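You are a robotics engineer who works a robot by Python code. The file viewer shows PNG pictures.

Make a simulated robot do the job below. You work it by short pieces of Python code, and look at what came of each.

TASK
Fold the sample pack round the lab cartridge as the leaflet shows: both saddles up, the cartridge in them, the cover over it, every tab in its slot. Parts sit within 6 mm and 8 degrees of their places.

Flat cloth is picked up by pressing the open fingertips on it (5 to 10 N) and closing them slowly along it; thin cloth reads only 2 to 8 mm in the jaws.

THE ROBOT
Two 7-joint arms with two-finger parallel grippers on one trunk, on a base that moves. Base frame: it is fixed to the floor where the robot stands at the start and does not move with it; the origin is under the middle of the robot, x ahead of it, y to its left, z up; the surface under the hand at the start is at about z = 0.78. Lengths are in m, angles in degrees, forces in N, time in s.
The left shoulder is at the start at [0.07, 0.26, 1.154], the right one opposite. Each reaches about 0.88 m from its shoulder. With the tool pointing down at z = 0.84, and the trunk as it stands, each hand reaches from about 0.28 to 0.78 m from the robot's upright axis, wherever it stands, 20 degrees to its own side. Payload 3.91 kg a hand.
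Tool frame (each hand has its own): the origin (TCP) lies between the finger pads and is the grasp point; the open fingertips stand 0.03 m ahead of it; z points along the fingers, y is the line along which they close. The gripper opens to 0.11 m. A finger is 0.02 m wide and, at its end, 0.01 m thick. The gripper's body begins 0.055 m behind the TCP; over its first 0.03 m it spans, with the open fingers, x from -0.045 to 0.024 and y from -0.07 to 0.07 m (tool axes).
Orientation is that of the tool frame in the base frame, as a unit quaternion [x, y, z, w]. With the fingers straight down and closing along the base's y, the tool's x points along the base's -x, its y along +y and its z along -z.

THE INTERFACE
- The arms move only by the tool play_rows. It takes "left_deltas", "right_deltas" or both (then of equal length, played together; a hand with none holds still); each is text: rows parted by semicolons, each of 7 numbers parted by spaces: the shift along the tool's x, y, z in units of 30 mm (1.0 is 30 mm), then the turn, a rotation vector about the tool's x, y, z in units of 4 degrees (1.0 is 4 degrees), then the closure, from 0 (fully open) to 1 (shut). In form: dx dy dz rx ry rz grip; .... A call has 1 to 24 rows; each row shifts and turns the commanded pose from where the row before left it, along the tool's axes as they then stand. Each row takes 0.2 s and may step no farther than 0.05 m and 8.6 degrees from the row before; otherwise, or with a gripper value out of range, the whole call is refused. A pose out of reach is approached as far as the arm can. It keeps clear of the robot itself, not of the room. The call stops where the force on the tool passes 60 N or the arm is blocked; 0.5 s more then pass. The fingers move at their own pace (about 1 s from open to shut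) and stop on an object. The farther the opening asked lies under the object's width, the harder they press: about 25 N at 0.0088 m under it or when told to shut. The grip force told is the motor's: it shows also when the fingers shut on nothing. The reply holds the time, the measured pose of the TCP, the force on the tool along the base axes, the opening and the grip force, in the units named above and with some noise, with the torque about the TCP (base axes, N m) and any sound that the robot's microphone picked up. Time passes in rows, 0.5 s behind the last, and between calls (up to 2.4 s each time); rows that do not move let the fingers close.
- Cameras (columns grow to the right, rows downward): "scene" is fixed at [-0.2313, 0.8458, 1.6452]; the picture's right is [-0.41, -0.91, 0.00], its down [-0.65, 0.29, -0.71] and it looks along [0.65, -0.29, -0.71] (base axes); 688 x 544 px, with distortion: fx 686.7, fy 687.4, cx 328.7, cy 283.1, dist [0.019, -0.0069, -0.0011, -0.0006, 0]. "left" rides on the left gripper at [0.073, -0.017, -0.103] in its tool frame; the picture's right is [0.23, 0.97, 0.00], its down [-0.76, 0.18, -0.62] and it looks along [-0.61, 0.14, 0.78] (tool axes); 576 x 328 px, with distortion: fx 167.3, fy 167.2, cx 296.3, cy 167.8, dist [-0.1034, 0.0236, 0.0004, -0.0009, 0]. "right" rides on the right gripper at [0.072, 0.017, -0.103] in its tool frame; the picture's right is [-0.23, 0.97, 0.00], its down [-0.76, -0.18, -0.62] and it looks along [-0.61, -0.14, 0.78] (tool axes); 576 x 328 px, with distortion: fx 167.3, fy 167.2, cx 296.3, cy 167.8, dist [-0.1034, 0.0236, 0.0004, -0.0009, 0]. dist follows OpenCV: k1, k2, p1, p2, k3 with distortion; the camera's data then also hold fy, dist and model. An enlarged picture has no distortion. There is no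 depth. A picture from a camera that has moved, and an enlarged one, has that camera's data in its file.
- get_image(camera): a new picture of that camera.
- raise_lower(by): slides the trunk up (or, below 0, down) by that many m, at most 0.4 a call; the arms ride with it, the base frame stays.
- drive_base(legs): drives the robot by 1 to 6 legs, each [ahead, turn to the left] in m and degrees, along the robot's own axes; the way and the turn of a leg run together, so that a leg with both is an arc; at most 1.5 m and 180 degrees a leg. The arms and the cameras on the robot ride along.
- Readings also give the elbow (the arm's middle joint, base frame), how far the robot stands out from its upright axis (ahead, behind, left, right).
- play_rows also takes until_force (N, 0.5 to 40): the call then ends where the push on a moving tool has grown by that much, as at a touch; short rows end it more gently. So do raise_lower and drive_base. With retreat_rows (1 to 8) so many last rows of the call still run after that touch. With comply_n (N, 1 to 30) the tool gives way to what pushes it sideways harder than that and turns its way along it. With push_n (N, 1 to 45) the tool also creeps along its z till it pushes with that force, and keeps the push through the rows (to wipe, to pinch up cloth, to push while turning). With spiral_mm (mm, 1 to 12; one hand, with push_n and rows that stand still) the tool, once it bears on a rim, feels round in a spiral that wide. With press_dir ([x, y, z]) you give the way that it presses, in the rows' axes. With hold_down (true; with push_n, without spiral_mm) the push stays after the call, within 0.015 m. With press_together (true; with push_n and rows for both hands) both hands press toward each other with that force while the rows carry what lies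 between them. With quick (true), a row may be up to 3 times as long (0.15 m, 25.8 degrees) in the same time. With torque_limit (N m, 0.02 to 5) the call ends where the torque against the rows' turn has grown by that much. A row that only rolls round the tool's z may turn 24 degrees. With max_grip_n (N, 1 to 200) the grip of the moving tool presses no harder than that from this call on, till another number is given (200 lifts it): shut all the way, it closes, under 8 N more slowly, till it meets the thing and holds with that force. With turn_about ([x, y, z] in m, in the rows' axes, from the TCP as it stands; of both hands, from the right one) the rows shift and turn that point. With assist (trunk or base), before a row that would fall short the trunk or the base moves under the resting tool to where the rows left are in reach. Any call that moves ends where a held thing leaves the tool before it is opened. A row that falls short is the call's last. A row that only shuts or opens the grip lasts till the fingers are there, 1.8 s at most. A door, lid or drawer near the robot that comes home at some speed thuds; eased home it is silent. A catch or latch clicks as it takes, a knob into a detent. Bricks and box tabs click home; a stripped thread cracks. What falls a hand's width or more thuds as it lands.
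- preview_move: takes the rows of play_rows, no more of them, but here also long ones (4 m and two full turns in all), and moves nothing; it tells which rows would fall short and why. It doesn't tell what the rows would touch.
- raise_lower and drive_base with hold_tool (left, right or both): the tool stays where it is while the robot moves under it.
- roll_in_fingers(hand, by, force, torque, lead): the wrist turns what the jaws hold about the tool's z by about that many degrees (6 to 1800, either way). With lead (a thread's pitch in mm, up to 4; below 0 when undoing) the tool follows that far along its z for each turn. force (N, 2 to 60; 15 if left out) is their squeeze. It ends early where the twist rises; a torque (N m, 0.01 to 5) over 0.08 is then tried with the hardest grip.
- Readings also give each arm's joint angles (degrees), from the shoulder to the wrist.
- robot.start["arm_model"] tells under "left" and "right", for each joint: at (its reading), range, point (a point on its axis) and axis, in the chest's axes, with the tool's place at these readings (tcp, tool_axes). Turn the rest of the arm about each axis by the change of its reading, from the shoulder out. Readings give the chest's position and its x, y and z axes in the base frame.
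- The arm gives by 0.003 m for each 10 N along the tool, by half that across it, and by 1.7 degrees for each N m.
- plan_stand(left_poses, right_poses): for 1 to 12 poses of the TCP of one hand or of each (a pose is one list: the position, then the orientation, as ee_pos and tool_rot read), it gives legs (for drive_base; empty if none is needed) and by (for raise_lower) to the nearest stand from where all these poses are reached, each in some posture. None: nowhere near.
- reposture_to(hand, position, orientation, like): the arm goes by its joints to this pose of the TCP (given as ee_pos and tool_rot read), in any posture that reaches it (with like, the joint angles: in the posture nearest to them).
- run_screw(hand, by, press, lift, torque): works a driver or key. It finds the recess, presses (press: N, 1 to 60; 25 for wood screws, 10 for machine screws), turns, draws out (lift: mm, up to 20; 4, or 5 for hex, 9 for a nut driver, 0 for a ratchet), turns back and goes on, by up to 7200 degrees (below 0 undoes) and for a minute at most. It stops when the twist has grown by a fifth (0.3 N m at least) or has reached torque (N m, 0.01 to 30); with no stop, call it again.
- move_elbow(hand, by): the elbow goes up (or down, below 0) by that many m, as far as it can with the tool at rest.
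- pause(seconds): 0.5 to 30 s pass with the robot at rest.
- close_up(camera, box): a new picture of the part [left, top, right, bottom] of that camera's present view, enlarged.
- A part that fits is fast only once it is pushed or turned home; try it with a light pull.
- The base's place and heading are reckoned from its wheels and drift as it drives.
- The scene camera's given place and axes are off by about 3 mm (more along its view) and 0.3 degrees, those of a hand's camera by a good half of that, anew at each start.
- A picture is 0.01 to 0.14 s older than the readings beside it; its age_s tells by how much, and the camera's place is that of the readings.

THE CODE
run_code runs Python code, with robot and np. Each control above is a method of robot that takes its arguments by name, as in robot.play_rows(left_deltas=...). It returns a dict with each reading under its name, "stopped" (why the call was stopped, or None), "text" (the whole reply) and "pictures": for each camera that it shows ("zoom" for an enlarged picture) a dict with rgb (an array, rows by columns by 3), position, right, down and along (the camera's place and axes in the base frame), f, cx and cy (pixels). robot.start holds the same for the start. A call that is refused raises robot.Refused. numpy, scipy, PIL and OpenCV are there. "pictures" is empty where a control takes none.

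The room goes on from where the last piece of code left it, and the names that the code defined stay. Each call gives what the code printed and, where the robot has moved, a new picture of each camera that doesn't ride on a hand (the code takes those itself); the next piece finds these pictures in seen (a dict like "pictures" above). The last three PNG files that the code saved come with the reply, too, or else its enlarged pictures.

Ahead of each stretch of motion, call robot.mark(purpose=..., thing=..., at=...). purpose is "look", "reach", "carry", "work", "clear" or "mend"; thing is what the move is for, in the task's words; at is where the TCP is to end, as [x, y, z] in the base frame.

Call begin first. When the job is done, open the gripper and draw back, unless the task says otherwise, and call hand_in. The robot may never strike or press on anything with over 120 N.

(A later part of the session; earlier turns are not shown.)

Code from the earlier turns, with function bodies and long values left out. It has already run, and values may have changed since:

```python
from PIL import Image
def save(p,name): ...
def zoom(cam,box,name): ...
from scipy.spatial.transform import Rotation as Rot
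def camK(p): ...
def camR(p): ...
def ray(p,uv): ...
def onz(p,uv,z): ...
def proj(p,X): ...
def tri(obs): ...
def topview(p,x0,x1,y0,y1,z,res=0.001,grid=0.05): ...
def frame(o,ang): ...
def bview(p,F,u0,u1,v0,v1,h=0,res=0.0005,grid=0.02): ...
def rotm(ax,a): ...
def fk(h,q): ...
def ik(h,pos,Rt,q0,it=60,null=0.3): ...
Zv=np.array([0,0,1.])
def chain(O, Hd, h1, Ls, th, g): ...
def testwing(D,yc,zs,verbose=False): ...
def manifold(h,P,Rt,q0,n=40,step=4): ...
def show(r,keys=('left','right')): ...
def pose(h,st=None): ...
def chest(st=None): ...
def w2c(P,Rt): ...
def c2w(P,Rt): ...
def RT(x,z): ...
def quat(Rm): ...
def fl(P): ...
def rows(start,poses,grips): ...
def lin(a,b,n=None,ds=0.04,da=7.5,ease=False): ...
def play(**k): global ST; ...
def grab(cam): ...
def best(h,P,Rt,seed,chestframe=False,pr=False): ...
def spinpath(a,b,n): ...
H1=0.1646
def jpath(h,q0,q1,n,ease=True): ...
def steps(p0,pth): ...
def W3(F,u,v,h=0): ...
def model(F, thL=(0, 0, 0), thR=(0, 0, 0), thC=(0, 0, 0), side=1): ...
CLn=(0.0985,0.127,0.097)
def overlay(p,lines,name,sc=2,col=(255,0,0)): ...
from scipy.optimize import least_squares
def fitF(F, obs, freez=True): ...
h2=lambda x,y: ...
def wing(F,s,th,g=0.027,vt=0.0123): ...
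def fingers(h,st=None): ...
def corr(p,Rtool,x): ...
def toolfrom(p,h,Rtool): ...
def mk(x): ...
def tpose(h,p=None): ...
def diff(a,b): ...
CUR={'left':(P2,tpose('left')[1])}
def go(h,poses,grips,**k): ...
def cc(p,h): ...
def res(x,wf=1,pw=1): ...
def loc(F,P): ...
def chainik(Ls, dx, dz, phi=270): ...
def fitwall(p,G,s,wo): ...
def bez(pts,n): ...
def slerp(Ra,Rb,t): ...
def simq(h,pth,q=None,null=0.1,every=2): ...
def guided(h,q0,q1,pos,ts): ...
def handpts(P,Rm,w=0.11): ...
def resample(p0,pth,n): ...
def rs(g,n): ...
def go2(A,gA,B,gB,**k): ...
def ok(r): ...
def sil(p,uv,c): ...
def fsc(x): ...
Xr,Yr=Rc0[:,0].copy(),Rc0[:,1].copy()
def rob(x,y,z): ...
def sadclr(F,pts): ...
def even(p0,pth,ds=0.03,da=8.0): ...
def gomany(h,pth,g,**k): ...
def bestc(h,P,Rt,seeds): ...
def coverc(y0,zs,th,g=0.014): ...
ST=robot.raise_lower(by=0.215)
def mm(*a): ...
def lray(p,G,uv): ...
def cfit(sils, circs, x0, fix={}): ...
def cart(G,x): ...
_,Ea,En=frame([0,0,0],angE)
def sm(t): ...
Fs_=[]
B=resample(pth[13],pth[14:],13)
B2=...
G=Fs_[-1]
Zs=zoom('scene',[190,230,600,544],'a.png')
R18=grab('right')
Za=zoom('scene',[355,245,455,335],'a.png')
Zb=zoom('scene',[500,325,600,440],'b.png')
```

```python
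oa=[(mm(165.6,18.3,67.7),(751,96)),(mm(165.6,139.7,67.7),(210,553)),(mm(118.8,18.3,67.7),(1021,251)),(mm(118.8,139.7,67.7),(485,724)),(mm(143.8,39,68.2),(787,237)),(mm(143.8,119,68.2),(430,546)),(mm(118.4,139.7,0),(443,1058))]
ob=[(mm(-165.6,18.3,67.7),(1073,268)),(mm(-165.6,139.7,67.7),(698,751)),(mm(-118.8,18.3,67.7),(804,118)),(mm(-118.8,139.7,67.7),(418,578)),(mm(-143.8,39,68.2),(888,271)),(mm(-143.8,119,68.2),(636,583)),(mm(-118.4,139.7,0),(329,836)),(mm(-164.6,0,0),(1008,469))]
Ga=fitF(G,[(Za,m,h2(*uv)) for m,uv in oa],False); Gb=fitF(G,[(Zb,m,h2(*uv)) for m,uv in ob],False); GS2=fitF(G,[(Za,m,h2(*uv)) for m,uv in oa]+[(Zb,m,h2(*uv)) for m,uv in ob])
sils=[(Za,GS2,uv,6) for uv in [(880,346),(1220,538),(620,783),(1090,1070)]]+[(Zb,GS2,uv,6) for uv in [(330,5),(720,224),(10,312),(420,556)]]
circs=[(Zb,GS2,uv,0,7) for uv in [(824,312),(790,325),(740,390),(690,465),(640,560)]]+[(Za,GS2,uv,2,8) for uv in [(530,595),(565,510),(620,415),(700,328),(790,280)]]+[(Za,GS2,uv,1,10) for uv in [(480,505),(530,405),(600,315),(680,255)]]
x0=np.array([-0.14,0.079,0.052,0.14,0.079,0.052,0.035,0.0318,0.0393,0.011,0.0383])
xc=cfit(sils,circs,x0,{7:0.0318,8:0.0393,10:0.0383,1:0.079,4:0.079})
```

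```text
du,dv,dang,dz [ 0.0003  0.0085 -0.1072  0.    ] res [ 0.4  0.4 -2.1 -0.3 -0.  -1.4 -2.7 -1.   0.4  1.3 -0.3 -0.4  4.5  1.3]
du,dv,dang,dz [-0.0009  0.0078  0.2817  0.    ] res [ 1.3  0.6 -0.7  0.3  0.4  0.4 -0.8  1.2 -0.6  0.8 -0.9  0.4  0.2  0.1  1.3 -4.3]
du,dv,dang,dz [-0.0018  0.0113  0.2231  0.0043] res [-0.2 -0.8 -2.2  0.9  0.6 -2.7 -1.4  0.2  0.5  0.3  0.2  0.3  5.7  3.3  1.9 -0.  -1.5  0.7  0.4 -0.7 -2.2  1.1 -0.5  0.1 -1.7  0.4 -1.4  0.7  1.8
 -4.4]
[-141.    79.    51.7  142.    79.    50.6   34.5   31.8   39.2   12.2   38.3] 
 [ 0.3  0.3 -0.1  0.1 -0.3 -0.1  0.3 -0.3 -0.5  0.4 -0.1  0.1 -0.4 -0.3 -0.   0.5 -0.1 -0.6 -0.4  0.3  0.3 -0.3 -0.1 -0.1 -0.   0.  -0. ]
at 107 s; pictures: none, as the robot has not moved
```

```python
Fc=frame(G[0]-0.003*G[1]-0.001*G[2],np.degrees(np.arctan2(G[1][1],G[1][0]))+0.2)
def cover(F,th,g=0.015,ut=-H1-0.003):
    o,U,V=F; h1=o+0.1425*V+ut*U-0.0015*Zv
    return chain(V,U,h1,CLn,th,g)
Pg,Rg=cover(Fc,(0,0,0)); print(w2c(Pg,Rg)[0])
Pup=Pg-0.06*Fc[1]+0.075*Zv
bU=best('left',Pup,Rg,[-12,22,-10,65,10,35,110]); print(bU)
CUR['left']=(tpose('left')[0],CUR['left'][1]); pl=CUR['left']
n=30; ts=np.arange(1,n+1)/n
pos=bez([pl[0],pl[0]+0.17*Zv,pl[0]+0.15*Zv-0.06*Xr+0.1*Yr,Pup+0.08*Zv+0.03*Xr,Pup],ts)
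tt=np.clip((ts-0.13)/0.87,0,1)
qa=ik('left',*w2c(pos[3],pl[1]),ST['left_joint angles'],null=0)[0]
pthL,qs=guided('left',qa,bU[2],pos,tt)
dR0=pl[1]@pthL[3][1].T; dR1=Rg@pthL[-1][1].T
pthL=[(P,slerp(dR0,dR1,t)@Rm if t>0 else pl[1]) for (P,Rm),t in zip(pthL,tt)]
A=even(pl,pthL); print(len(A),steps(pl,A))
def cartclr(F,pts):
    la=np.array([loc(F,p) for p in pts]); return (np.hypot(np.maximum(0,np.hypot(la[:,1]-0.079,la[:,2]-0.052)-0.035),np.maximum(0,abs(la[:,0])-0.142))).min()
gA=np.clip(0.15+(np.arange(len(A))-6)*0.05,0.15,0.73)
print([round(cartclr(Fc,handpts(*p,0.11*(1-g)))*1000) for p,g in zip(A,gA)])
print([round(handpts(*p,0.11*(1-g))[:,2].min(),3) for p,g in zip(A,gA)])
simq('left',A,every=3)
print(robot.preview_move(left_deltas=rows(pl,A[:24],0))['text'])
print(robot.preview_move(left_deltas=rows(pl,A[1::2]+[A[-1],(Pg,Rg)]+[cover(Fc,(t,t,t)) for t in range(15,91,15)],0))['text'])
```

```text
[ 0.4603  0.4817 -0.5693]
(5, np.float64(42.60260685006716), array([-23.3974,  19.6637,  14.271 ,  82.5622,  -6.216 ,  29.3243, 110.4831]), array([-0.0431,  0.3947, -0.3365]))
21 (np.float64(0.029055550722632103), np.float64(7.749183001248114))
[11, 16, 30, 46, 61, 72, 84, 96, 111, 125, 138, 152, 168, 184, 202, 217, 231, 243, 252, 255, 244]
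[np.float64(0.836), np.float64(0.865), np.float64(0.883), np.float64(0.892), np.float64(0.897), np.float64(0.901), np.float64(0.903), np.float64(0.905), np.float64(0.904), np.float64(0.903), np.float64(0.9), np.float64(0.895), np.float64(0.89), np.float64(0.883), np.float64(0.873), np.float64(0.858), np.float64(0.843), np.float64(0.829), np.float64(0.816), np.float64(0.802), np.float64(0.787)]
2 [ 70.  15. -81.  48. -78. -14. 120.] 0.0 6 [ 0.42  0.33 -0.12] [ 0.622  0.191 -0.434]
5 [ 64.  37. -72.  77. -65.  -5. 120.] 0.0 19 [ 0.36  0.46 -0.13] [ 0.598  0.228 -0.396]
8 [ 45.  55. -60.  92. -43.   4. 121.] 0.0 41 [ 0.25  0.56 -0.16] [ 0.556  0.292 -0.387]
11 [ 23.  66. -52.  97. -19.  12. 123.] 0.0 47 [ 0.16  0.6  -0.15] [ 0.506  0.363 -0.401]
14 [ -1.  69. -45.  95.  10.  18. 129.] 0.0 43 [ 0.09  0.6  -0.16] [ 0.457  0.428 -0.429]
17 [-16.  57. -36.  88.  31.  21. 135.] 0.0 37 [ 0.03  0.57 -0.22] [ 0.423  0.466 -0.459]
20 [-20.  39. -25.  79.  40.  24. 138.] 0.0 34 [-0.01  0.49 -0.29] [ 0.4    0.482 -0.494]
every row is in reach
every row is in reach
at 107 s; pictures: scene
```

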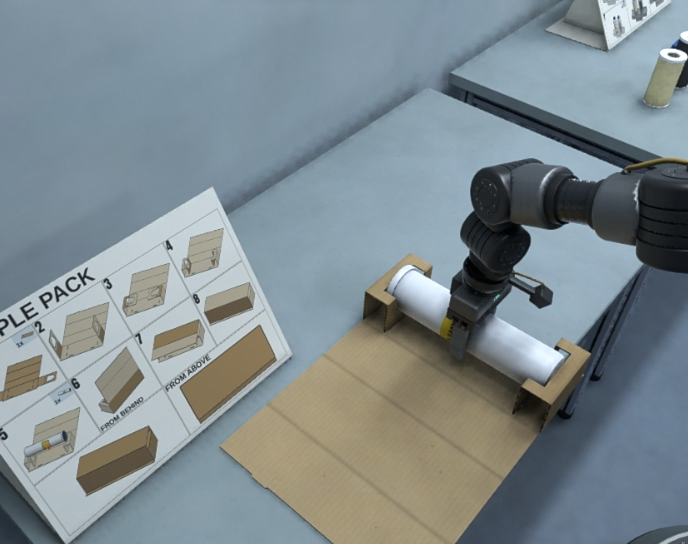

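```python
robot.mark(purpose='clear',thing='lab cartridge',at=fl(A[2][0]))
r=go('left',[pl]+A[:3],[0.15]*4)
if ok(r):
    robot.mark(purpose='reach',thing='cover',at=fl(Pg))
    r=go('left',A[3:],gA[3:])
ZL20=zoom('left',[290,0,490,190],'a.png'); overlay(cc(ZL20,'left'),model(Fc,thL=(90,90,90),thR=(90,90,90)),'a.png')
```

```text
t 109.9 stopped None base [-0.174, -0.0762, 24.1] chest [-0.1729, -0.0785, 1.3513]
left pos [0.3136, 0.355, 0.9177] rot [-0.206, 0.978, -0.03, 0.013] F [0.2, -0.1, -0.7] T [0.0, 0.02, 0.01] w 0.0929 gf 0.0 q [71.4, 15.1, -84.8, 49.4, -75.7, -10.8, 121.1]
left joints allow a turn about the tool's z of [330.0, -60.0]
reading-cmd (array([-0.002 ,  0.0037,  0.0007]), array([-0.15, -0.23, -0.03])) cam-cmd (array([ 0.0005,  0.0036, -0.0002]), array([-0.18, -0.1 ,  0.02]))
t 114.7 stopped None base [-0.174, -0.0762, 24.1] chest [-0.1736, -0.0795, 1.3508]
left pos [-0.006, 0.5245, 0.8561] rot [0.598, -0.383, 0.382, -0.592] F [0.4, -0.4, -0.1] T [-0.02, -0.01, 0.02] w 0.0293 gf 0.0 q [-15.2, 43.7, -40.5, 77.3, 53.7, 18.3, 145.3]
left joints allow a turn about the tool's z of [330.0, -100.0]
reading-cmd (array([-0.0003, -0.0006, -0.0005]), array([-0.36,  0.33,  0.16])) cam-cmd (array([ 0.0003,  0.0002, -0.0015]), array([-0.38,  0.18,  0.19]))
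at 115 s; pictures: scene, a.png
```

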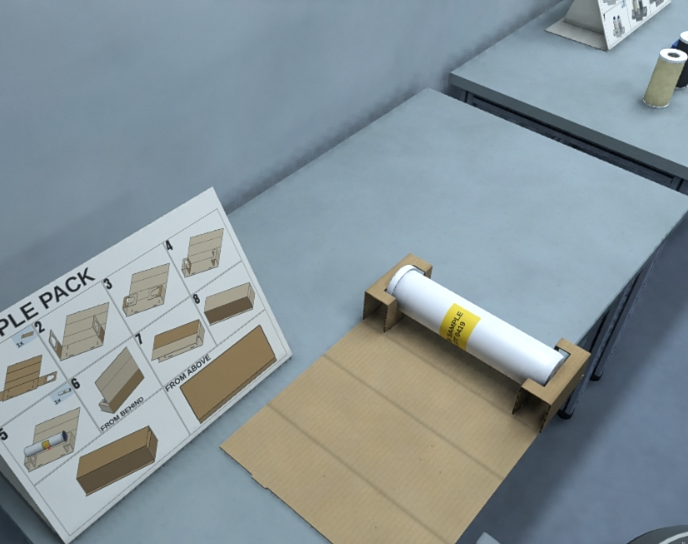

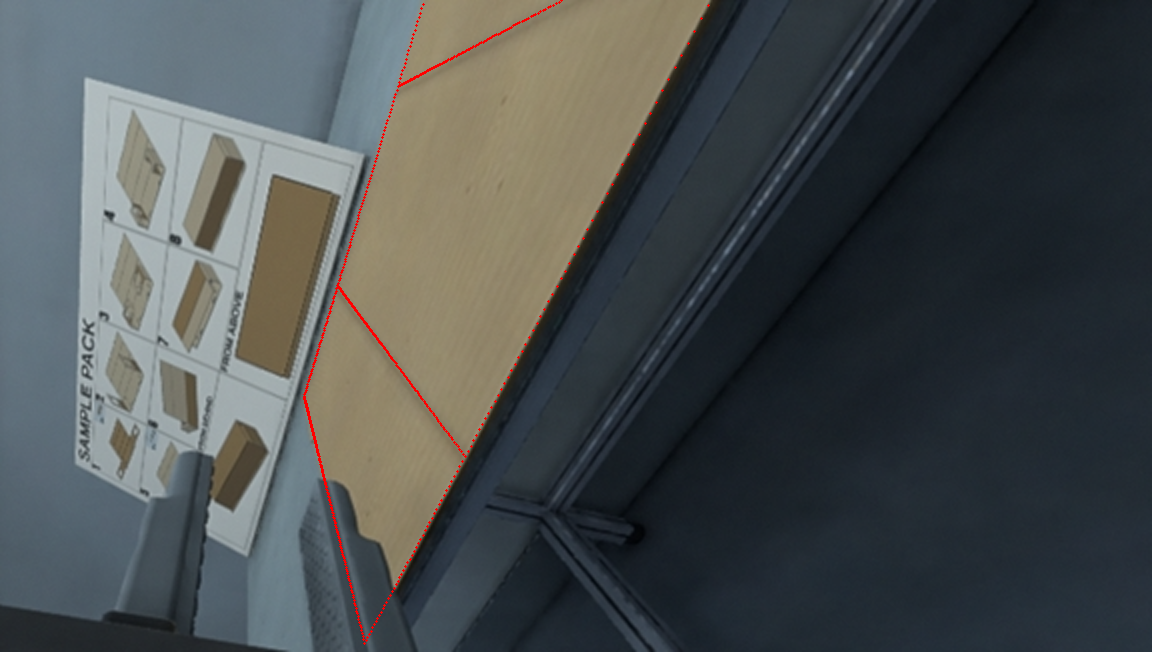

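```python
Image.fromarray(bview(cc(ZL20,'left'),Fc,-0.18,0.0,0.22,0.44,res=0.00025,grid=0.01)).save('a.png')
Zs=zoom('scene',[210,240,600,544],'b.png')
```

```text
at 115 s; pictures: a.png, b.png
```

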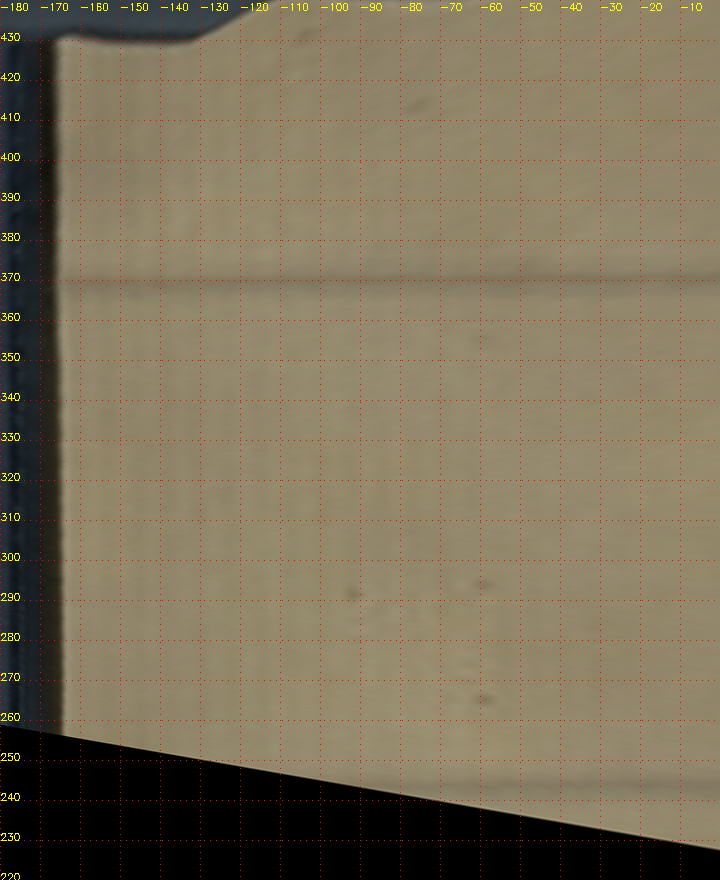

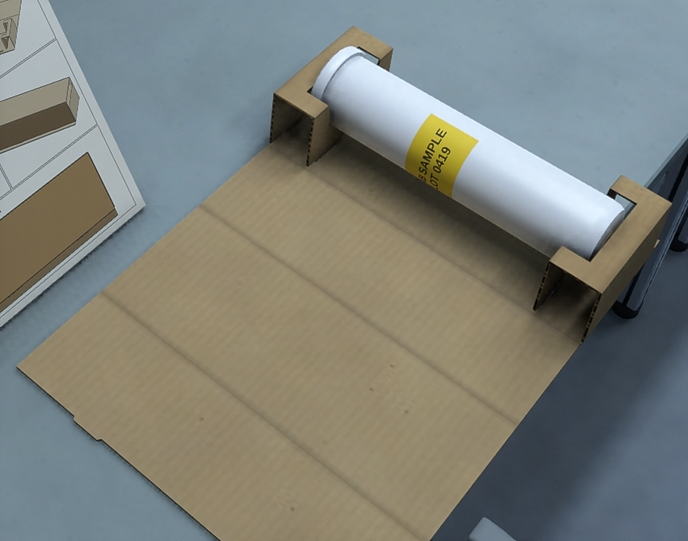

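```python
CLn=(0.098,0.1264,0.097)
def cover(F,th,g=0.015,ut=-H1-0.003):
    o,U,V=F; h1=o+0.1425*V+ut*U-0.0015*Zv
    return chain(V,U,h1,CLn,th,g)
piv=W3(Fc,-0.1655,0.369)[0]; Gt=frame([0,0,0],np.degrees(np.arctan2(Fc[1][1],Fc[1][0]))+0.3)
Fc=(piv+H1*Gt[1]-0.3669*Gt[2],Gt[1],Gt[2])
Pg,Rg=cover(Fc,(0,0,0)); Ppre=Pg-0.04*Fc[1]
CUR['left']=tpose('left')
robot.mark(purpose='reach',thing='cover',at=fl(Pg))
mid=(Pg-0.05*Fc[1]+0.02*Zv,Rg)
go('left',lin(CUR['left'],mid,n=2)+lin(mid,(Ppre,Rg),n=2),0.73)
ZL21=zoom('left',[240,60,380,180],'a.png'); overlay(cc(ZL21,'left'),model(Fc),'a.png')
T=tpose('left',ZL21); print(loc(Fc,T[0]))
ZL22=zoom('left',[265,105,335,155],'b.png'); overlay(cc(ZL22,'left'),model(Fc)+[T[0]+np.array([[0.0089,s*0.0147,-0.02],[0.0089,s*0.0147,0.03],[-0.0089,s*0.0147,0.03]])@T[1].T for s in (-1,1)],'b.png')
```

```text
t 116.1 stopped None base [-0.174, -0.0762, 24.1] chest [-0.1737, -0.0798, 1.3508]
left pos [0.0123, 0.5326, 0.7815] rot [-0.594, 0.382, -0.383, 0.595] F [-0.1, -0.8, -0.5] T [0.01, 0.02, -0.01] w 0.0293 gf 0.1 q [-5.6, 29.9, -35.8, 48.8, 49.8, 35.1, 150.3]
left joints allow a turn about the tool's z of [360.0, -140.0]
reading-cmd (array([ 0.001 , -0.001 , -0.0001]), array([ 0.02, -0.11, -0.18])) cam-cmd (array([ 0.0011,  0.0001, -0.0009]), array([ 0.15, -0.06, -0.2 ]))
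[-0.2065  0.3816 -0.0024]
at 116 s; pictures: scene, a.png, b.png
```

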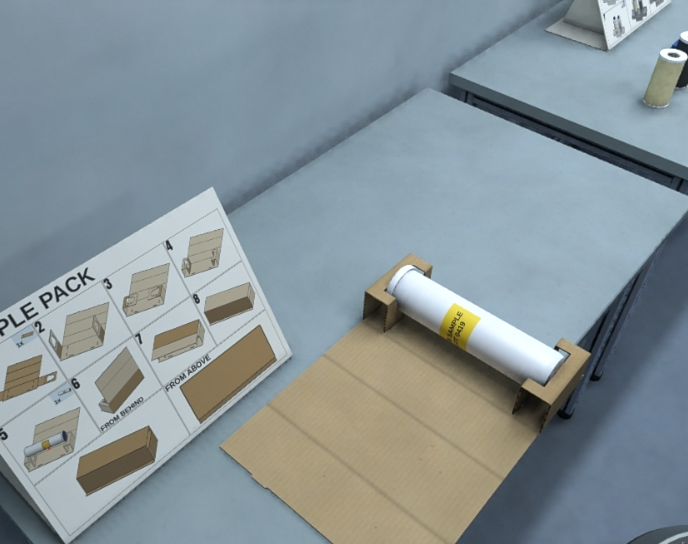

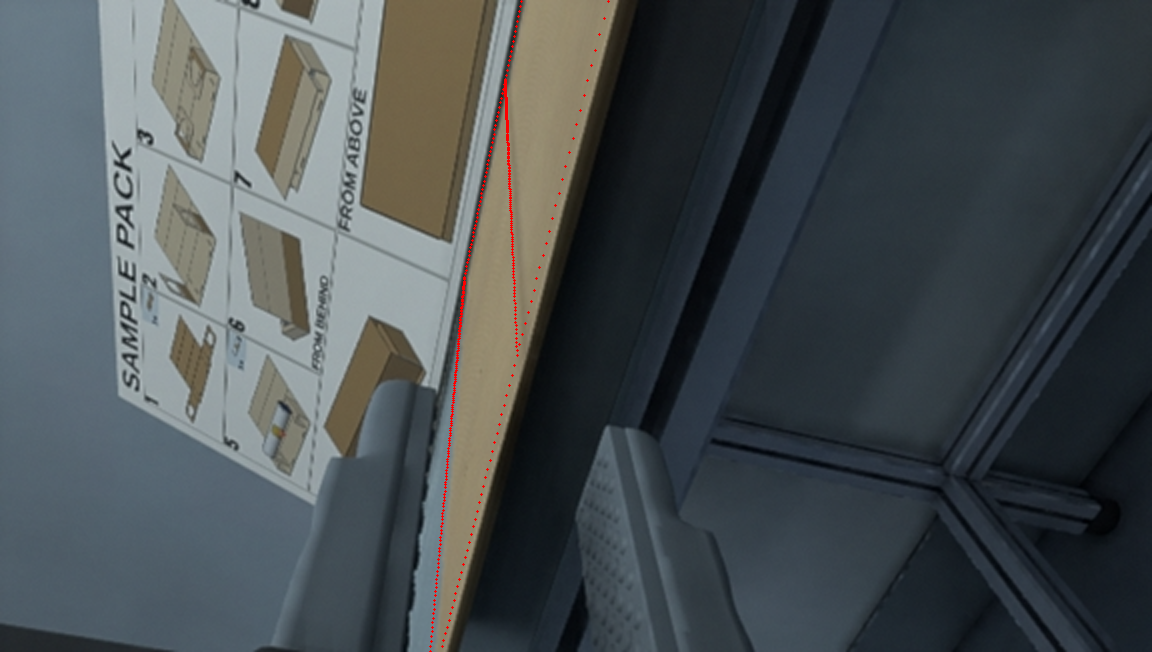

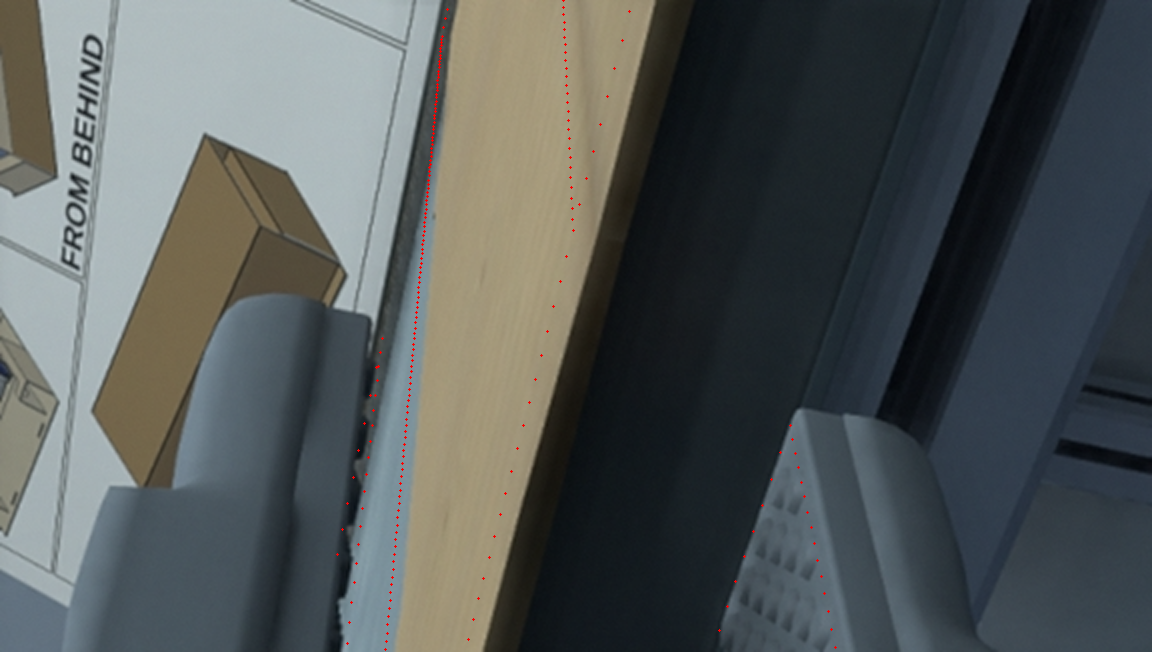

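```python
Fc=(Fc[0]-0.0013*Zv,Fc[1],Fc[2])
Pg,Rg=cover(Fc,(0,0,0)); CUR['left']=tpose('left')
robot.mark(purpose='reach',thing='cover',at=fl(Pg))
pth=[(Pg-0.025*Fc[1],Rg),(Pg-0.009*Fc[1],Rg),(Pg,Rg),(Pg,Rg)]
r=go('left',pth,[0.8,0.85,0.85,1.0])
ZL23=zoom('left',[265,105,335,155],'a.png'); overlay(cc(ZL23,'left'),[],'a.png')
if ok(r) and 0.001<r['left_width']<0.005 and np.linalg.norm(r['left_ft_force'])<6:
    robot.mark(purpose='work',thing='cover',at=fl(cover(Fc,(90,90,90))[0]))
    ths=[(t*1.1,t,t*0.9) for t in np.r_[0.7,2,4,np.linspace(6.5,52,19)]]
    pth=[cover(Fc,t) for t in ths]; print(steps(CUR['left'],pth))
    go('left',pth+[pth[-1]]*2,1.0); th=ths[-1]
    L24=grab('left'); overlay(cc(L24,'left'),model(Fc,thL=(90,90,90),thR=(90,90,90),thC=th),'b.png')
    R24=grab('right'); overlay(R24,model(Fc,thL=(90,90,90),thR=(90,90,90),thC=th),'c.png')
```

```text
t 118.3 stopped None base [-0.174, -0.0762, 24.1] chest [-0.1734, -0.0797, 1.3508]
left pos [0.0466, 0.5514, 0.7817] rot [-0.595, 0.381, -0.38, 0.597] F [0.9, -1.4, -0.6] T [-0.03, 0.03, -0.07] w 0.002 gf 24.8 q [-0.3, 28.2, -34.9, 44.1, 45.7, 35.8, 149.1]
left joints allow a turn about the tool's z of [350.0, -130.0]
reading-cmd (array([-0.0011,  0.0011,  0.0014]), array([ 0.18, -0.02,  0.22])) cam-cmd (array([-0.0011,  0.0022,  0.0005]), array([-0.01,  0.03,  0.25]))
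(np.float64(0.018391874368768192), np.float64(7.583333333333348))
t 123.5 stopped None base [-0.174, -0.0762, 24.1] chest [-0.1734, -0.0796, 1.3509]
left pos [0.1462, 0.3317, 0.9929] rot [0.248, 0.662, 0.503, 0.498] F [0.2, 0.3, -1.0] T [-0.19, -0.01, 0.12] w 0.002 gf 24.9 q [4.0, 35.2, -67.2, 115.7, 68.9, -13.6, -54.6]
left_mean force [0.07, -0.37, -0.88]
right_mean force [0.11, 0.17, 0.27]
left joints allow a turn about the tool's z of [120.0, -230.0]
reading-cmd (array([-0.0023,  0.0009,  0.0048]), array([-0.13, -0.14,  0.08])) cam-cmd (array([-0.002 ,  0.0008,  0.0038]), array([ 0.01, -0.01, -0.17]))
at 123 s; pictures: scene, a.png, b.png, c.png
```

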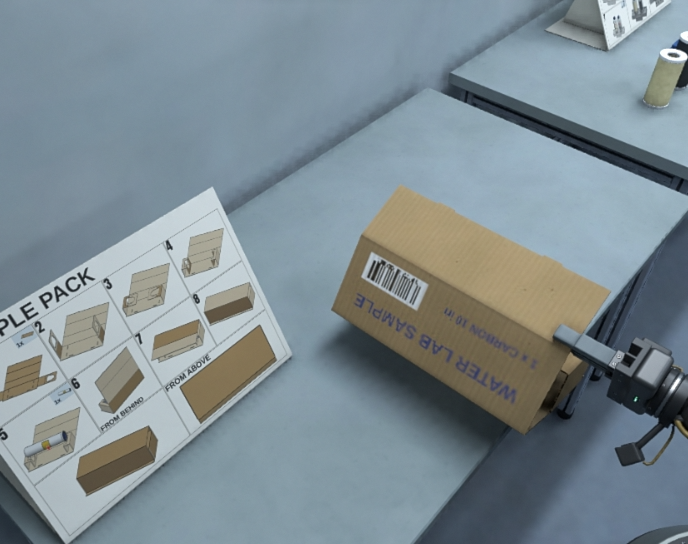

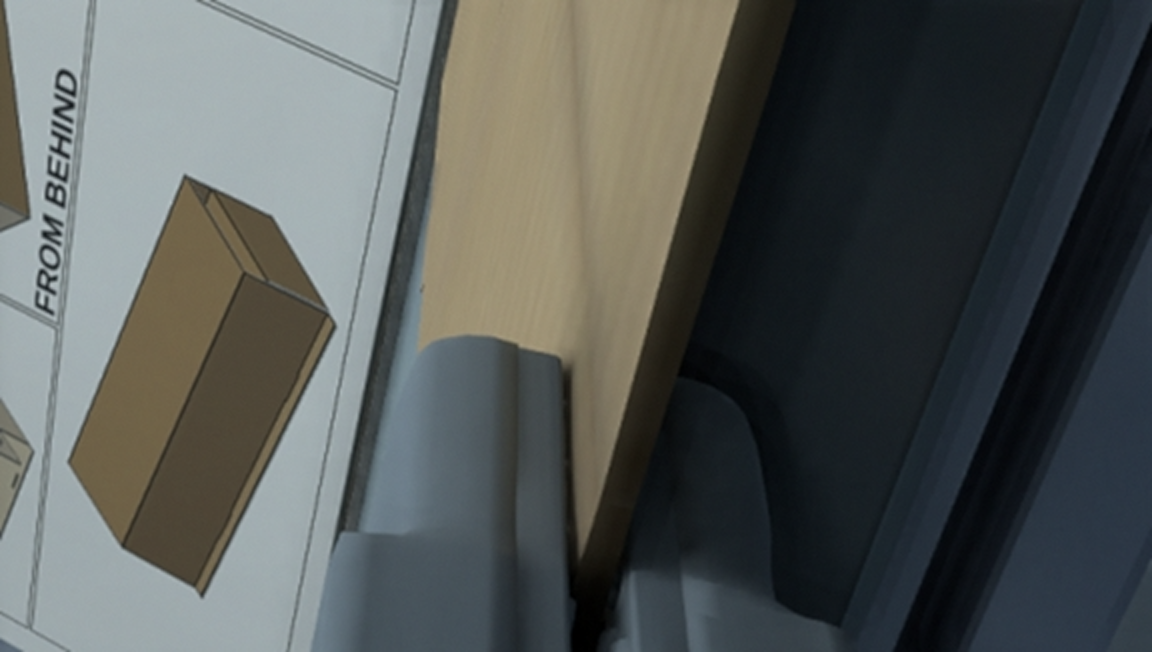

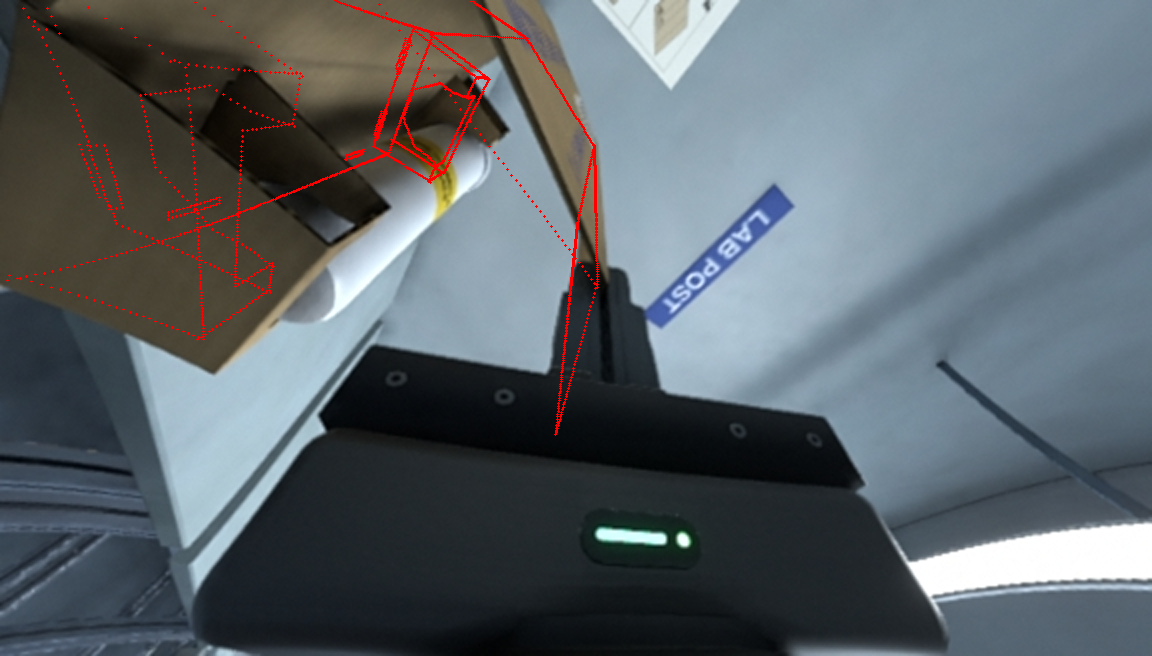

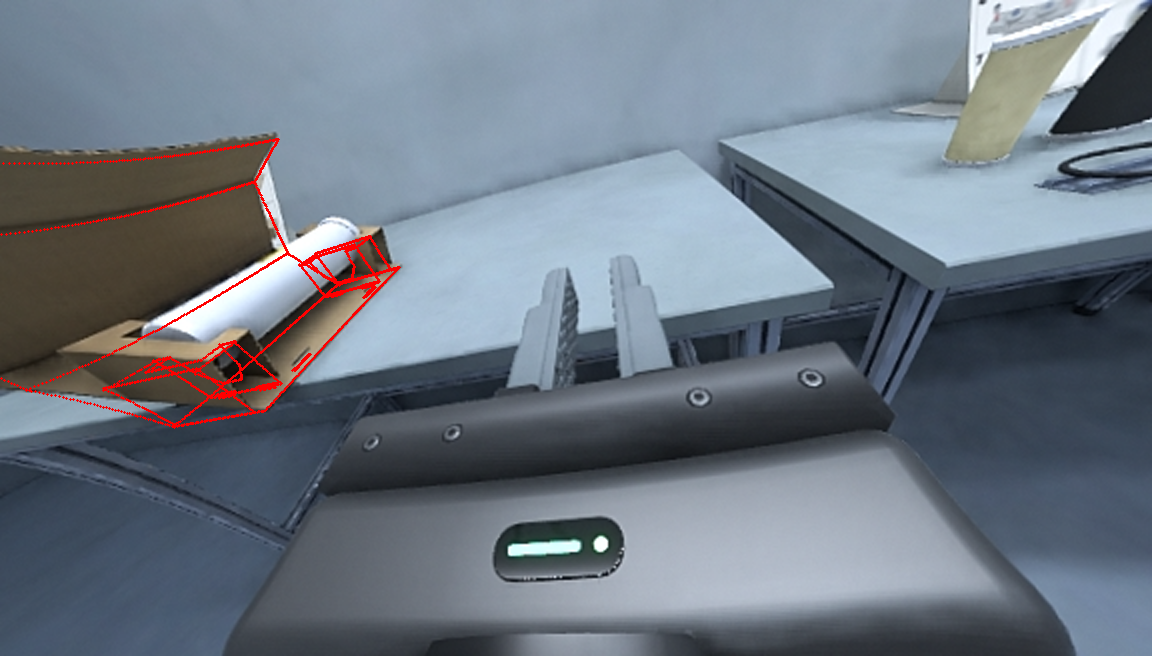

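```python
Zs=zoom('scene',[310,170,640,440],'a.png'); overlay(Zs,[],'a.png')
ZRa=zoom('right',[0,50,230,225],'b.png'); overlay(ZRa,[],'b.png')
ZLa=zoom('left',[0,0,330,200],'c.png'); overlay(ZLa,[],'c.png')
```

```text
at 123 s; pictures: a.png, b.png, c.png
```

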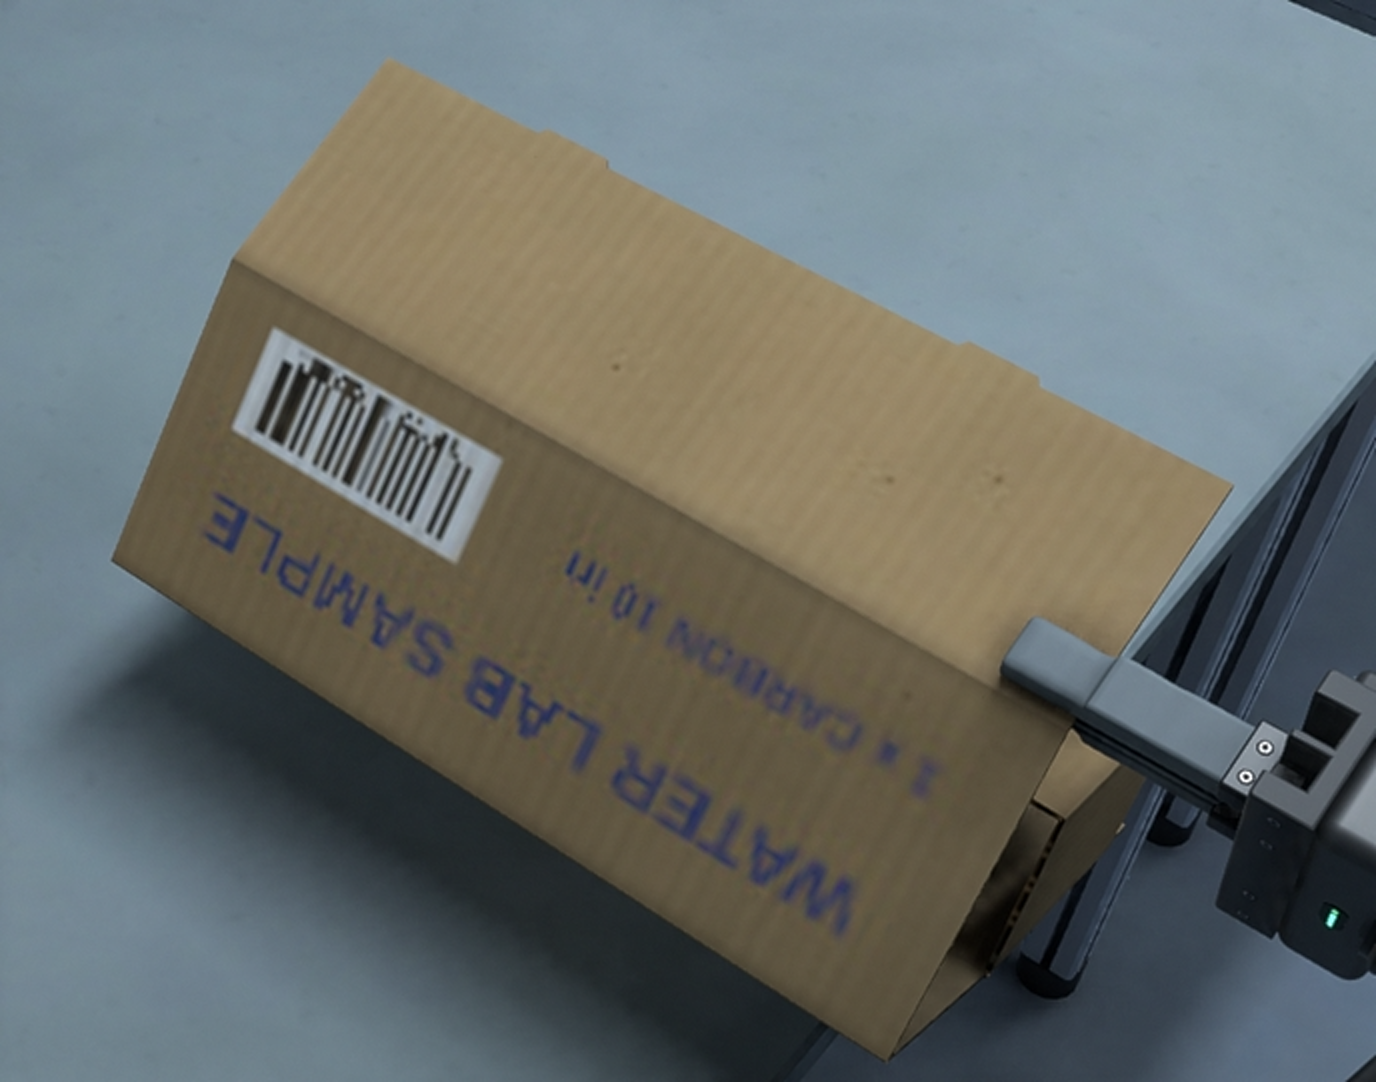

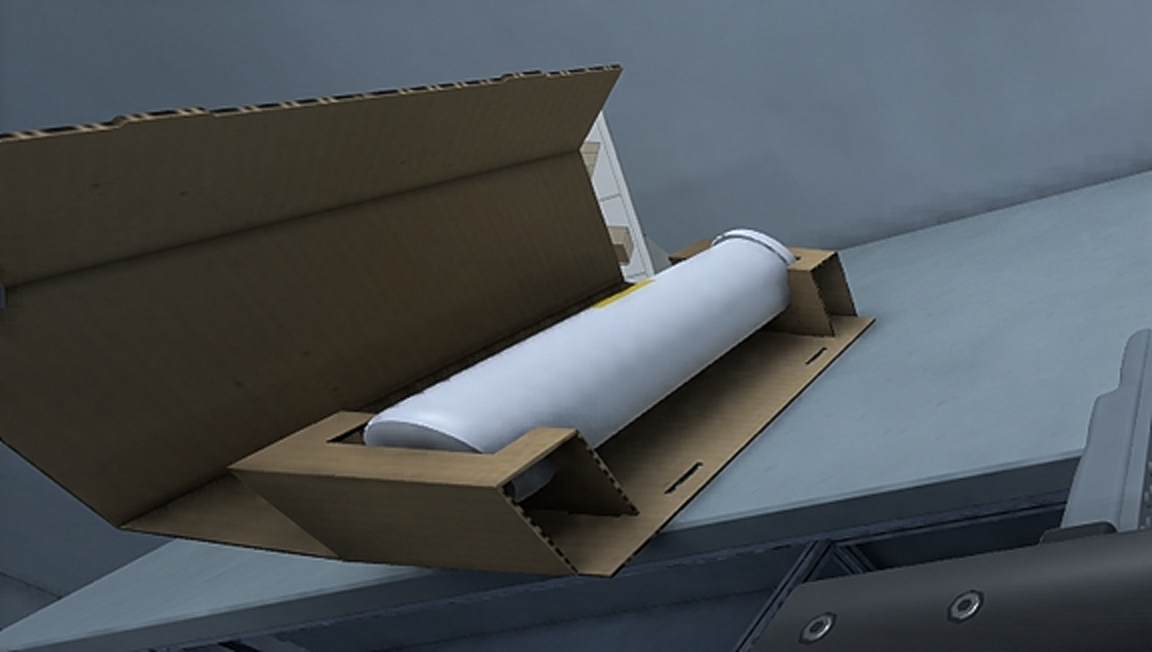

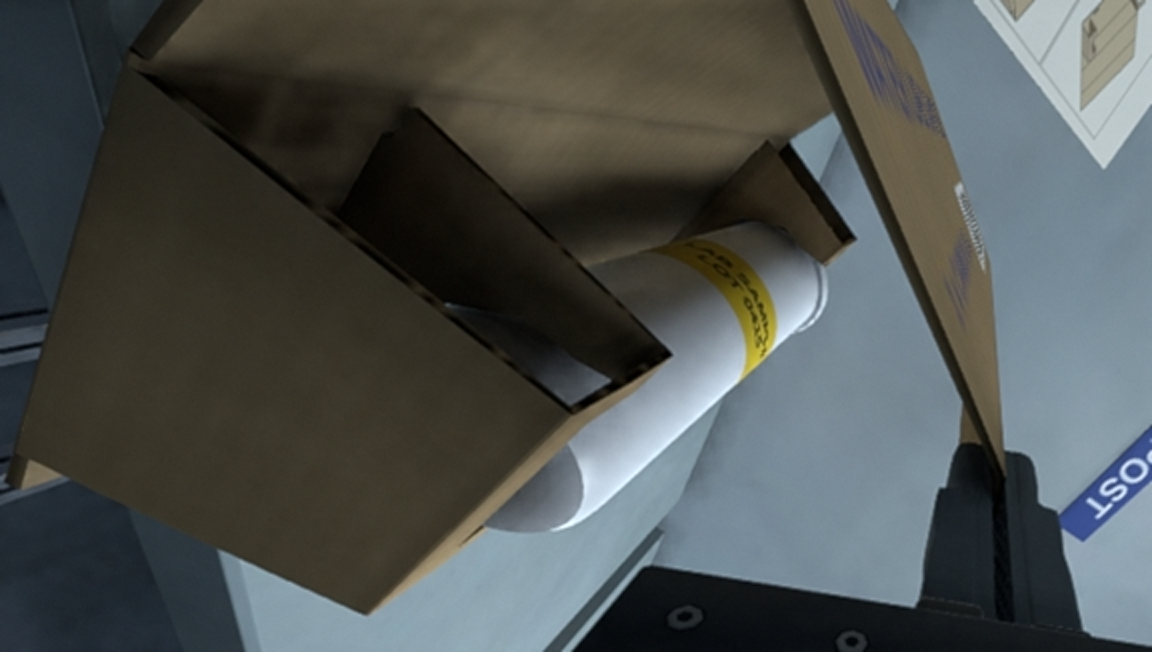

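```python
def packpt(F,beta,th,spec):
    # spec: ('b',u,v,h) on the base, or (i,u,l,side) on cover panel i
    b=np.radians(beta); V=np.cos(b)*F[2]+np.sin(b)*Zv; N=-np.sin(b)*F[2]+np.cos(b)*Zv; o=F[0]-0.003*Zv+0.003*N
    if spec[0]=='b': return o+spec[1]*F[1]+spec[2]*V+spec[3]*N
    P=o+0.1425*V-0.0015*N+spec[1]*F[1]; c=np.radians(np.cumsum(th))
    for i in range(spec[0]): P=P+CLn[i]*(np.cos(c[i])*V+np.sin(c[i])*N)
    i=spec[0]; return P+spec[2]*(np.cos(c[i])*V+np.sin(c[i])*N)+spec[3]*0.0015*(-np.sin(c[i])*V+np.cos(c[i])*N)
def fitpack(F,obs,x0,fix={}):
    a0=np.degrees(np.arctan2(F[1][1],F[1][0]))
    mk=lambda x: frame(F[0]+(x[0]*F[1]+x[1]*F[2]+x[2]*Zv)/1000,a0+x[3])
    def res(x): return np.r_[np.concatenate([proj(p,packpt(mk(x),x[4],x[5:8],sp))[0]-h2(*uv) for p,sp,uv in obs]),(x-x0)*1e-3,[(x[k]-w)*10 for k,w in fix.items()]]
    s=least_squares(res,np.array(x0,float)); print('du dv dz yaw tilt th',s.x.round(1),'\n',s.fun[:2*len(obs)].round(1)); return mk(s.x),s.x
B_=lambda *a:('b',)+mm(*a)
oR=[(B_(-164.6,0,0),(612,574)),(B_(164.6,0,0),(876,318)),(B_(-165.6,18.3,67.7),(499,486)),(B_(-165.6,139.7,67.7),(226,467)),(B_(-164.6,142.5,0),(338,555)),(B_(165.6,18.3,67.7),(836,251)),(B_(-118.8,18.3,67.7),(577,429)),
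((1,-H1,0,0),(120,527)),((1,H1,0,1),(627,285)),((2,H1,0,1),(580,151)),((2,H1,0.097,0),(622,66))]
GR2,xR=fitpack(Fc,[(ZRa,)+o for o in oR],[0,0,0,0,15,30,60,40])
oS=[((1,H1,0,-1),(112,560)),((2,H1,0,-1),(234,259)),((2,H1,0.097,-1),(390,58)),((1,-H1,0,-1),(890,1061)),((2,-H1,0.097,-1),(1232,485)),(B_(-165.6,139.7,67.7),(1062,818)),(B_(-164.6,142.5,-1.5),(990,975)),(B_(-164.6,0,0),(1123,827))]
GS3,xS=fitpack(Fc,[(Zs,)+o for o in oS],[0,8,0,0,15,30,60,40],{2:3})
q=cc(ZLa,'left')
oL=[(B_(-165.6,139.7,67.7),(572,412)),(B_(-165.6,18.3,67.7),(367,614)),(B_(-118.8,139.7,67.7),(671,355)),(B_(-164.6,0,0),(20,487)),(B_(-166,139.7,-1.5),(130,64)),(B_(165.6,139.7,67.7),(857,238)),((2,-H1,0,-1),(1004,475))]
GL3,xL=fitpack(Fc,[(q,)+o for o in oL],[0,0,0,0,15,xR[5],xR[6],xR[7]])
```

```text
du dv dz yaw tilt th [-2.2 -8.4  5.2  0.1 20.   7.5 94.3 33.8] 
 [-0.  -0.5 -0.8 -0.2 -1.   0.4 -0.6 -0.4  0.9  0.1  0.8  0.   1.1  0.5  0.5  0.6 -1.2 -1.1  0.1 -0.2 -0.   0. ]
du dv dz yaw tilt th [-0.8 13.5  3.   0.  20.2  9.1 91.4 36.9] 
 [ 0.7  1.4 -0.6 -0.8  0.1  1.7 -1.5 -0.8 -0.2 -1.9  3.1  0.6 -2.7  0.2  1.3  0.1]
du dv dz yaw tilt th [ 0.4  0.9  2.9  0.2 19.4  7.9 93.9 33.8] 
 [-0.6  1.3 -2.   0.8  0.2 -1.3  1.1  0.3  0.6 -0.7  0.2 -0.5 -0.  -0. ]
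at 123 s; pictures: none, as the robot has not moved
```

```python
al=np.radians(11); yw=np.radians(72)
hh=np.cos(yw)*Fc[1]+np.sin(yw)*Fc[2]; zr=np.cos(al)*hh-np.sin(al)*Zv; Rr=RT(Zv,zr)
def rhold(F,beta,up=0): return (packpt(F,beta,None,('b',-0.05,0.081,0.087))+up*Zv-0.03*zr+0.009*Rr[:,0],Rr)
CUR['right']=tpose('right'); pr=CUR['right']
Pa_=rhold(GR2,20,0.015); Pa_=(Pa_[0]-0.01*hh,Rr)
print(w2c(*Pa_)[0])
for p in (Pa_,rhold(GR2,0)): print(bestc('right',*w2c(*p),[[40,10,-70,60,0,-20,-120],[30,-10,-20,60,-20,-20,-150]]))
n=18; ts=np.arange(1,n+1)/n; te=0.5*ts+0.5*sm(ts)
pos=bez([pr[0],pr[0]+0.10*Xr+0.05*Yr+0.03*Zv,Pa_[0]-0.12*hh+0.01*Zv,Pa_[0]],te)
pthR=[(P,slerp(pr[1],Rr,sm(t/0.9))) for P,t in zip(pos,ts)]; print(steps(pr,pthR))
simq('right',pthR+[rhold(GR2,0)],every=2)
print(robot.preview_move(right_deltas=rows(pr,pthR+[rhold(GR2,10),rhold(GR2,0)],0.84))['text'])
def cpose(F,beta,th,g,ut):
    P=packpt(F,beta,th,(2,ut,g,0)); a=np.radians(beta+sum(th)); x=-(np.cos(a)*F[2]+np.sin(a)*Zv); return P,RT(x,F[1])
T=tpose('left'); print(diff(T,cpose(GL3,xL[4],xL[5:8],0.015,-H1-0.003)))
def covclr(F,beta,th,pts):
    c=np.array([packpt(F,beta,th,(i,u,l,0)) for i in range(3) for l in np.linspace(0,CLn[i]+0.003,14) for u in np.linspace(-H1,H1,34)])
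    return np.linalg.norm(c[:,None]-pts[None],axis=2).min()
for b_,t1 in ((20,8),(10,28),(0,40),(0,48),(0,52)):
    hp=handpts(*rhold(Fc,b_),0.0175); lp=handpts(*cpose(Fc,b_,(t1,93,34),0.015,-H1-0.003),0.003)
    print(b_,t1,'cover',covclr(Fc,b_,(t1,93,34),hp).round(3),'hands',np.linalg.norm(hp[:,None]-lp[None],axis=2).min().round(3),'low',hp[:,2].min().round(3))
```

```text
[ 0.5667  0.1036 -0.425 ]
[(34, [48.0, 11.0, -91.0, 64.0, 4.0, 16.0, -128.0]), (34, [48.0, 11.0, -90.0, 64.0, 3.0, 16.0, -129.0])]
[(23, [45.0, 0.0, -89.0, 47.0, 4.0, 24.0, -131.0]), (23, [45.0, 0.0, -89.0, 47.0, 3.0, 24.0, -131.0])]
(np.float64(0.03503777448583562), np.float64(6.712922942373342))
1 [ -10.   36.  -62.  101.   63.    5. -154.] 0.0 18 [ 0.03 -0.46 -0.32] [ 0.387 -0.272 -0.456]
3 [  -4.   38.  -64.  102.   56.    2. -154.] 0.0 18 [ 0.06 -0.47 -0.31] [ 0.415 -0.245 -0.448]
5 [   5.   40.  -69.  102.   46.    0. -151.] 0.0 21 [ 0.11 -0.48 -0.3 ] [ 0.446 -0.203 -0.439]
7 [  16.   40.  -74.  101.   33.   -1. -147.] 0.0 25 [ 0.16 -0.48 -0.29] [ 0.476 -0.147 -0.432]
9 [  27.   37.  -79.   96.   21.    1. -141.] 0.0 31 [ 0.22 -0.46 -0.28] [ 0.504 -0.083 -0.426]
11 [  37.   30.  -84.   88.   11.    6. -136.] 0.0 36 [ 0.28 -0.42 -0.27] [ 0.527 -0.02  -0.423]
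13 [  44.   22.  -87.   78.    5.   12. -132.] 0.0 40 [ 0.32 -0.38 -0.26] [ 0.545  0.035 -0.422]
15 [  48.   16.  -90.   69.    3.   16. -129.] 0.0 39 [ 0.34 -0.33 -0.25] [ 0.558  0.077 -0.423]
17 [  49.   11.  -91.   64.    4.   16. -128.] 0.0 34 [ 0.35 -0.3  -0.25] [ 0.567  0.104 -0.425]
every row is in reach
(array([-0.0011, -0.0008,  0.002 ]), array([ 0.9 ,  0.4 , -0.35]))
20 8 cover 0.1 hands 0.113 low 0.872
10 28 cover 0.06 hands 0.094 low 0.862
0 40 cover 0.041 hands 0.076 low 0.85
0 48 cover 0.021 hands 0.055 low 0.85
0 52 cover 0.01 hands 0.045 low 0.85
at 123 s; pictures: scene
```

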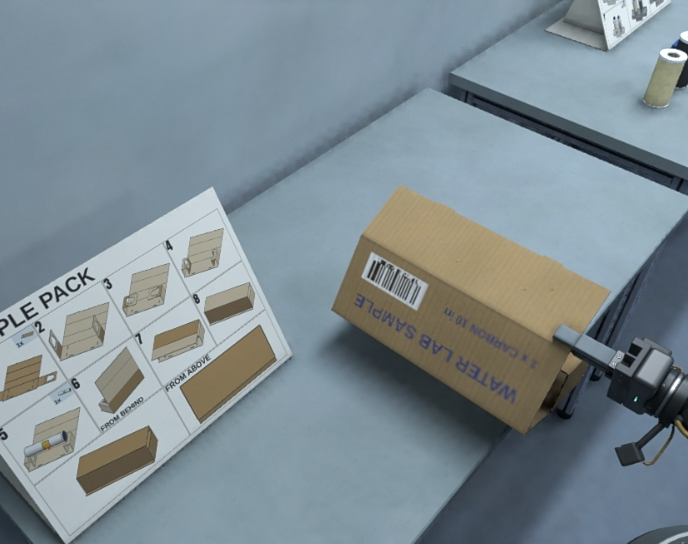

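```python
robot.mark(purpose='mend',thing='sample pack',at=fl(rhold(GR2,0)[0]))
r=go('right',pthR,0.84)
R25=grab('right'); overlay(R25,[],'a.png')
ZRa=zoom('right',[60,0,460,230],'b.png'); overlay(ZRa,[],'b.png')
```

```text
t 128.2 stopped None base [-0.174, -0.0762, 24.1] chest [-0.1734, -0.0795, 1.3509]
right pos [0.2991, 0.2481, 0.9224] rot [0.515, 0.576, 0.422, -0.474] F [1.2, 0.0, 0.8] T [0.03, 0.0, -0.02] w 0.0175 gf 0.0 q [43.9, 10.8, -79.8, 64.4, -5.7, 15.9, -136.6]
right joints allow a turn about the tool's z of [260.0, -80.0]
reading-cmd (array([-0.0018,  0.0007, -0.0034]), array([-0.22,  0.09, -0.17])) cam-cmd (array([-0.0018,  0.0028, -0.0012]), array([-0.16,  0.18, -0.23]))
at 128 s; pictures: scene, a.png, b.png
```

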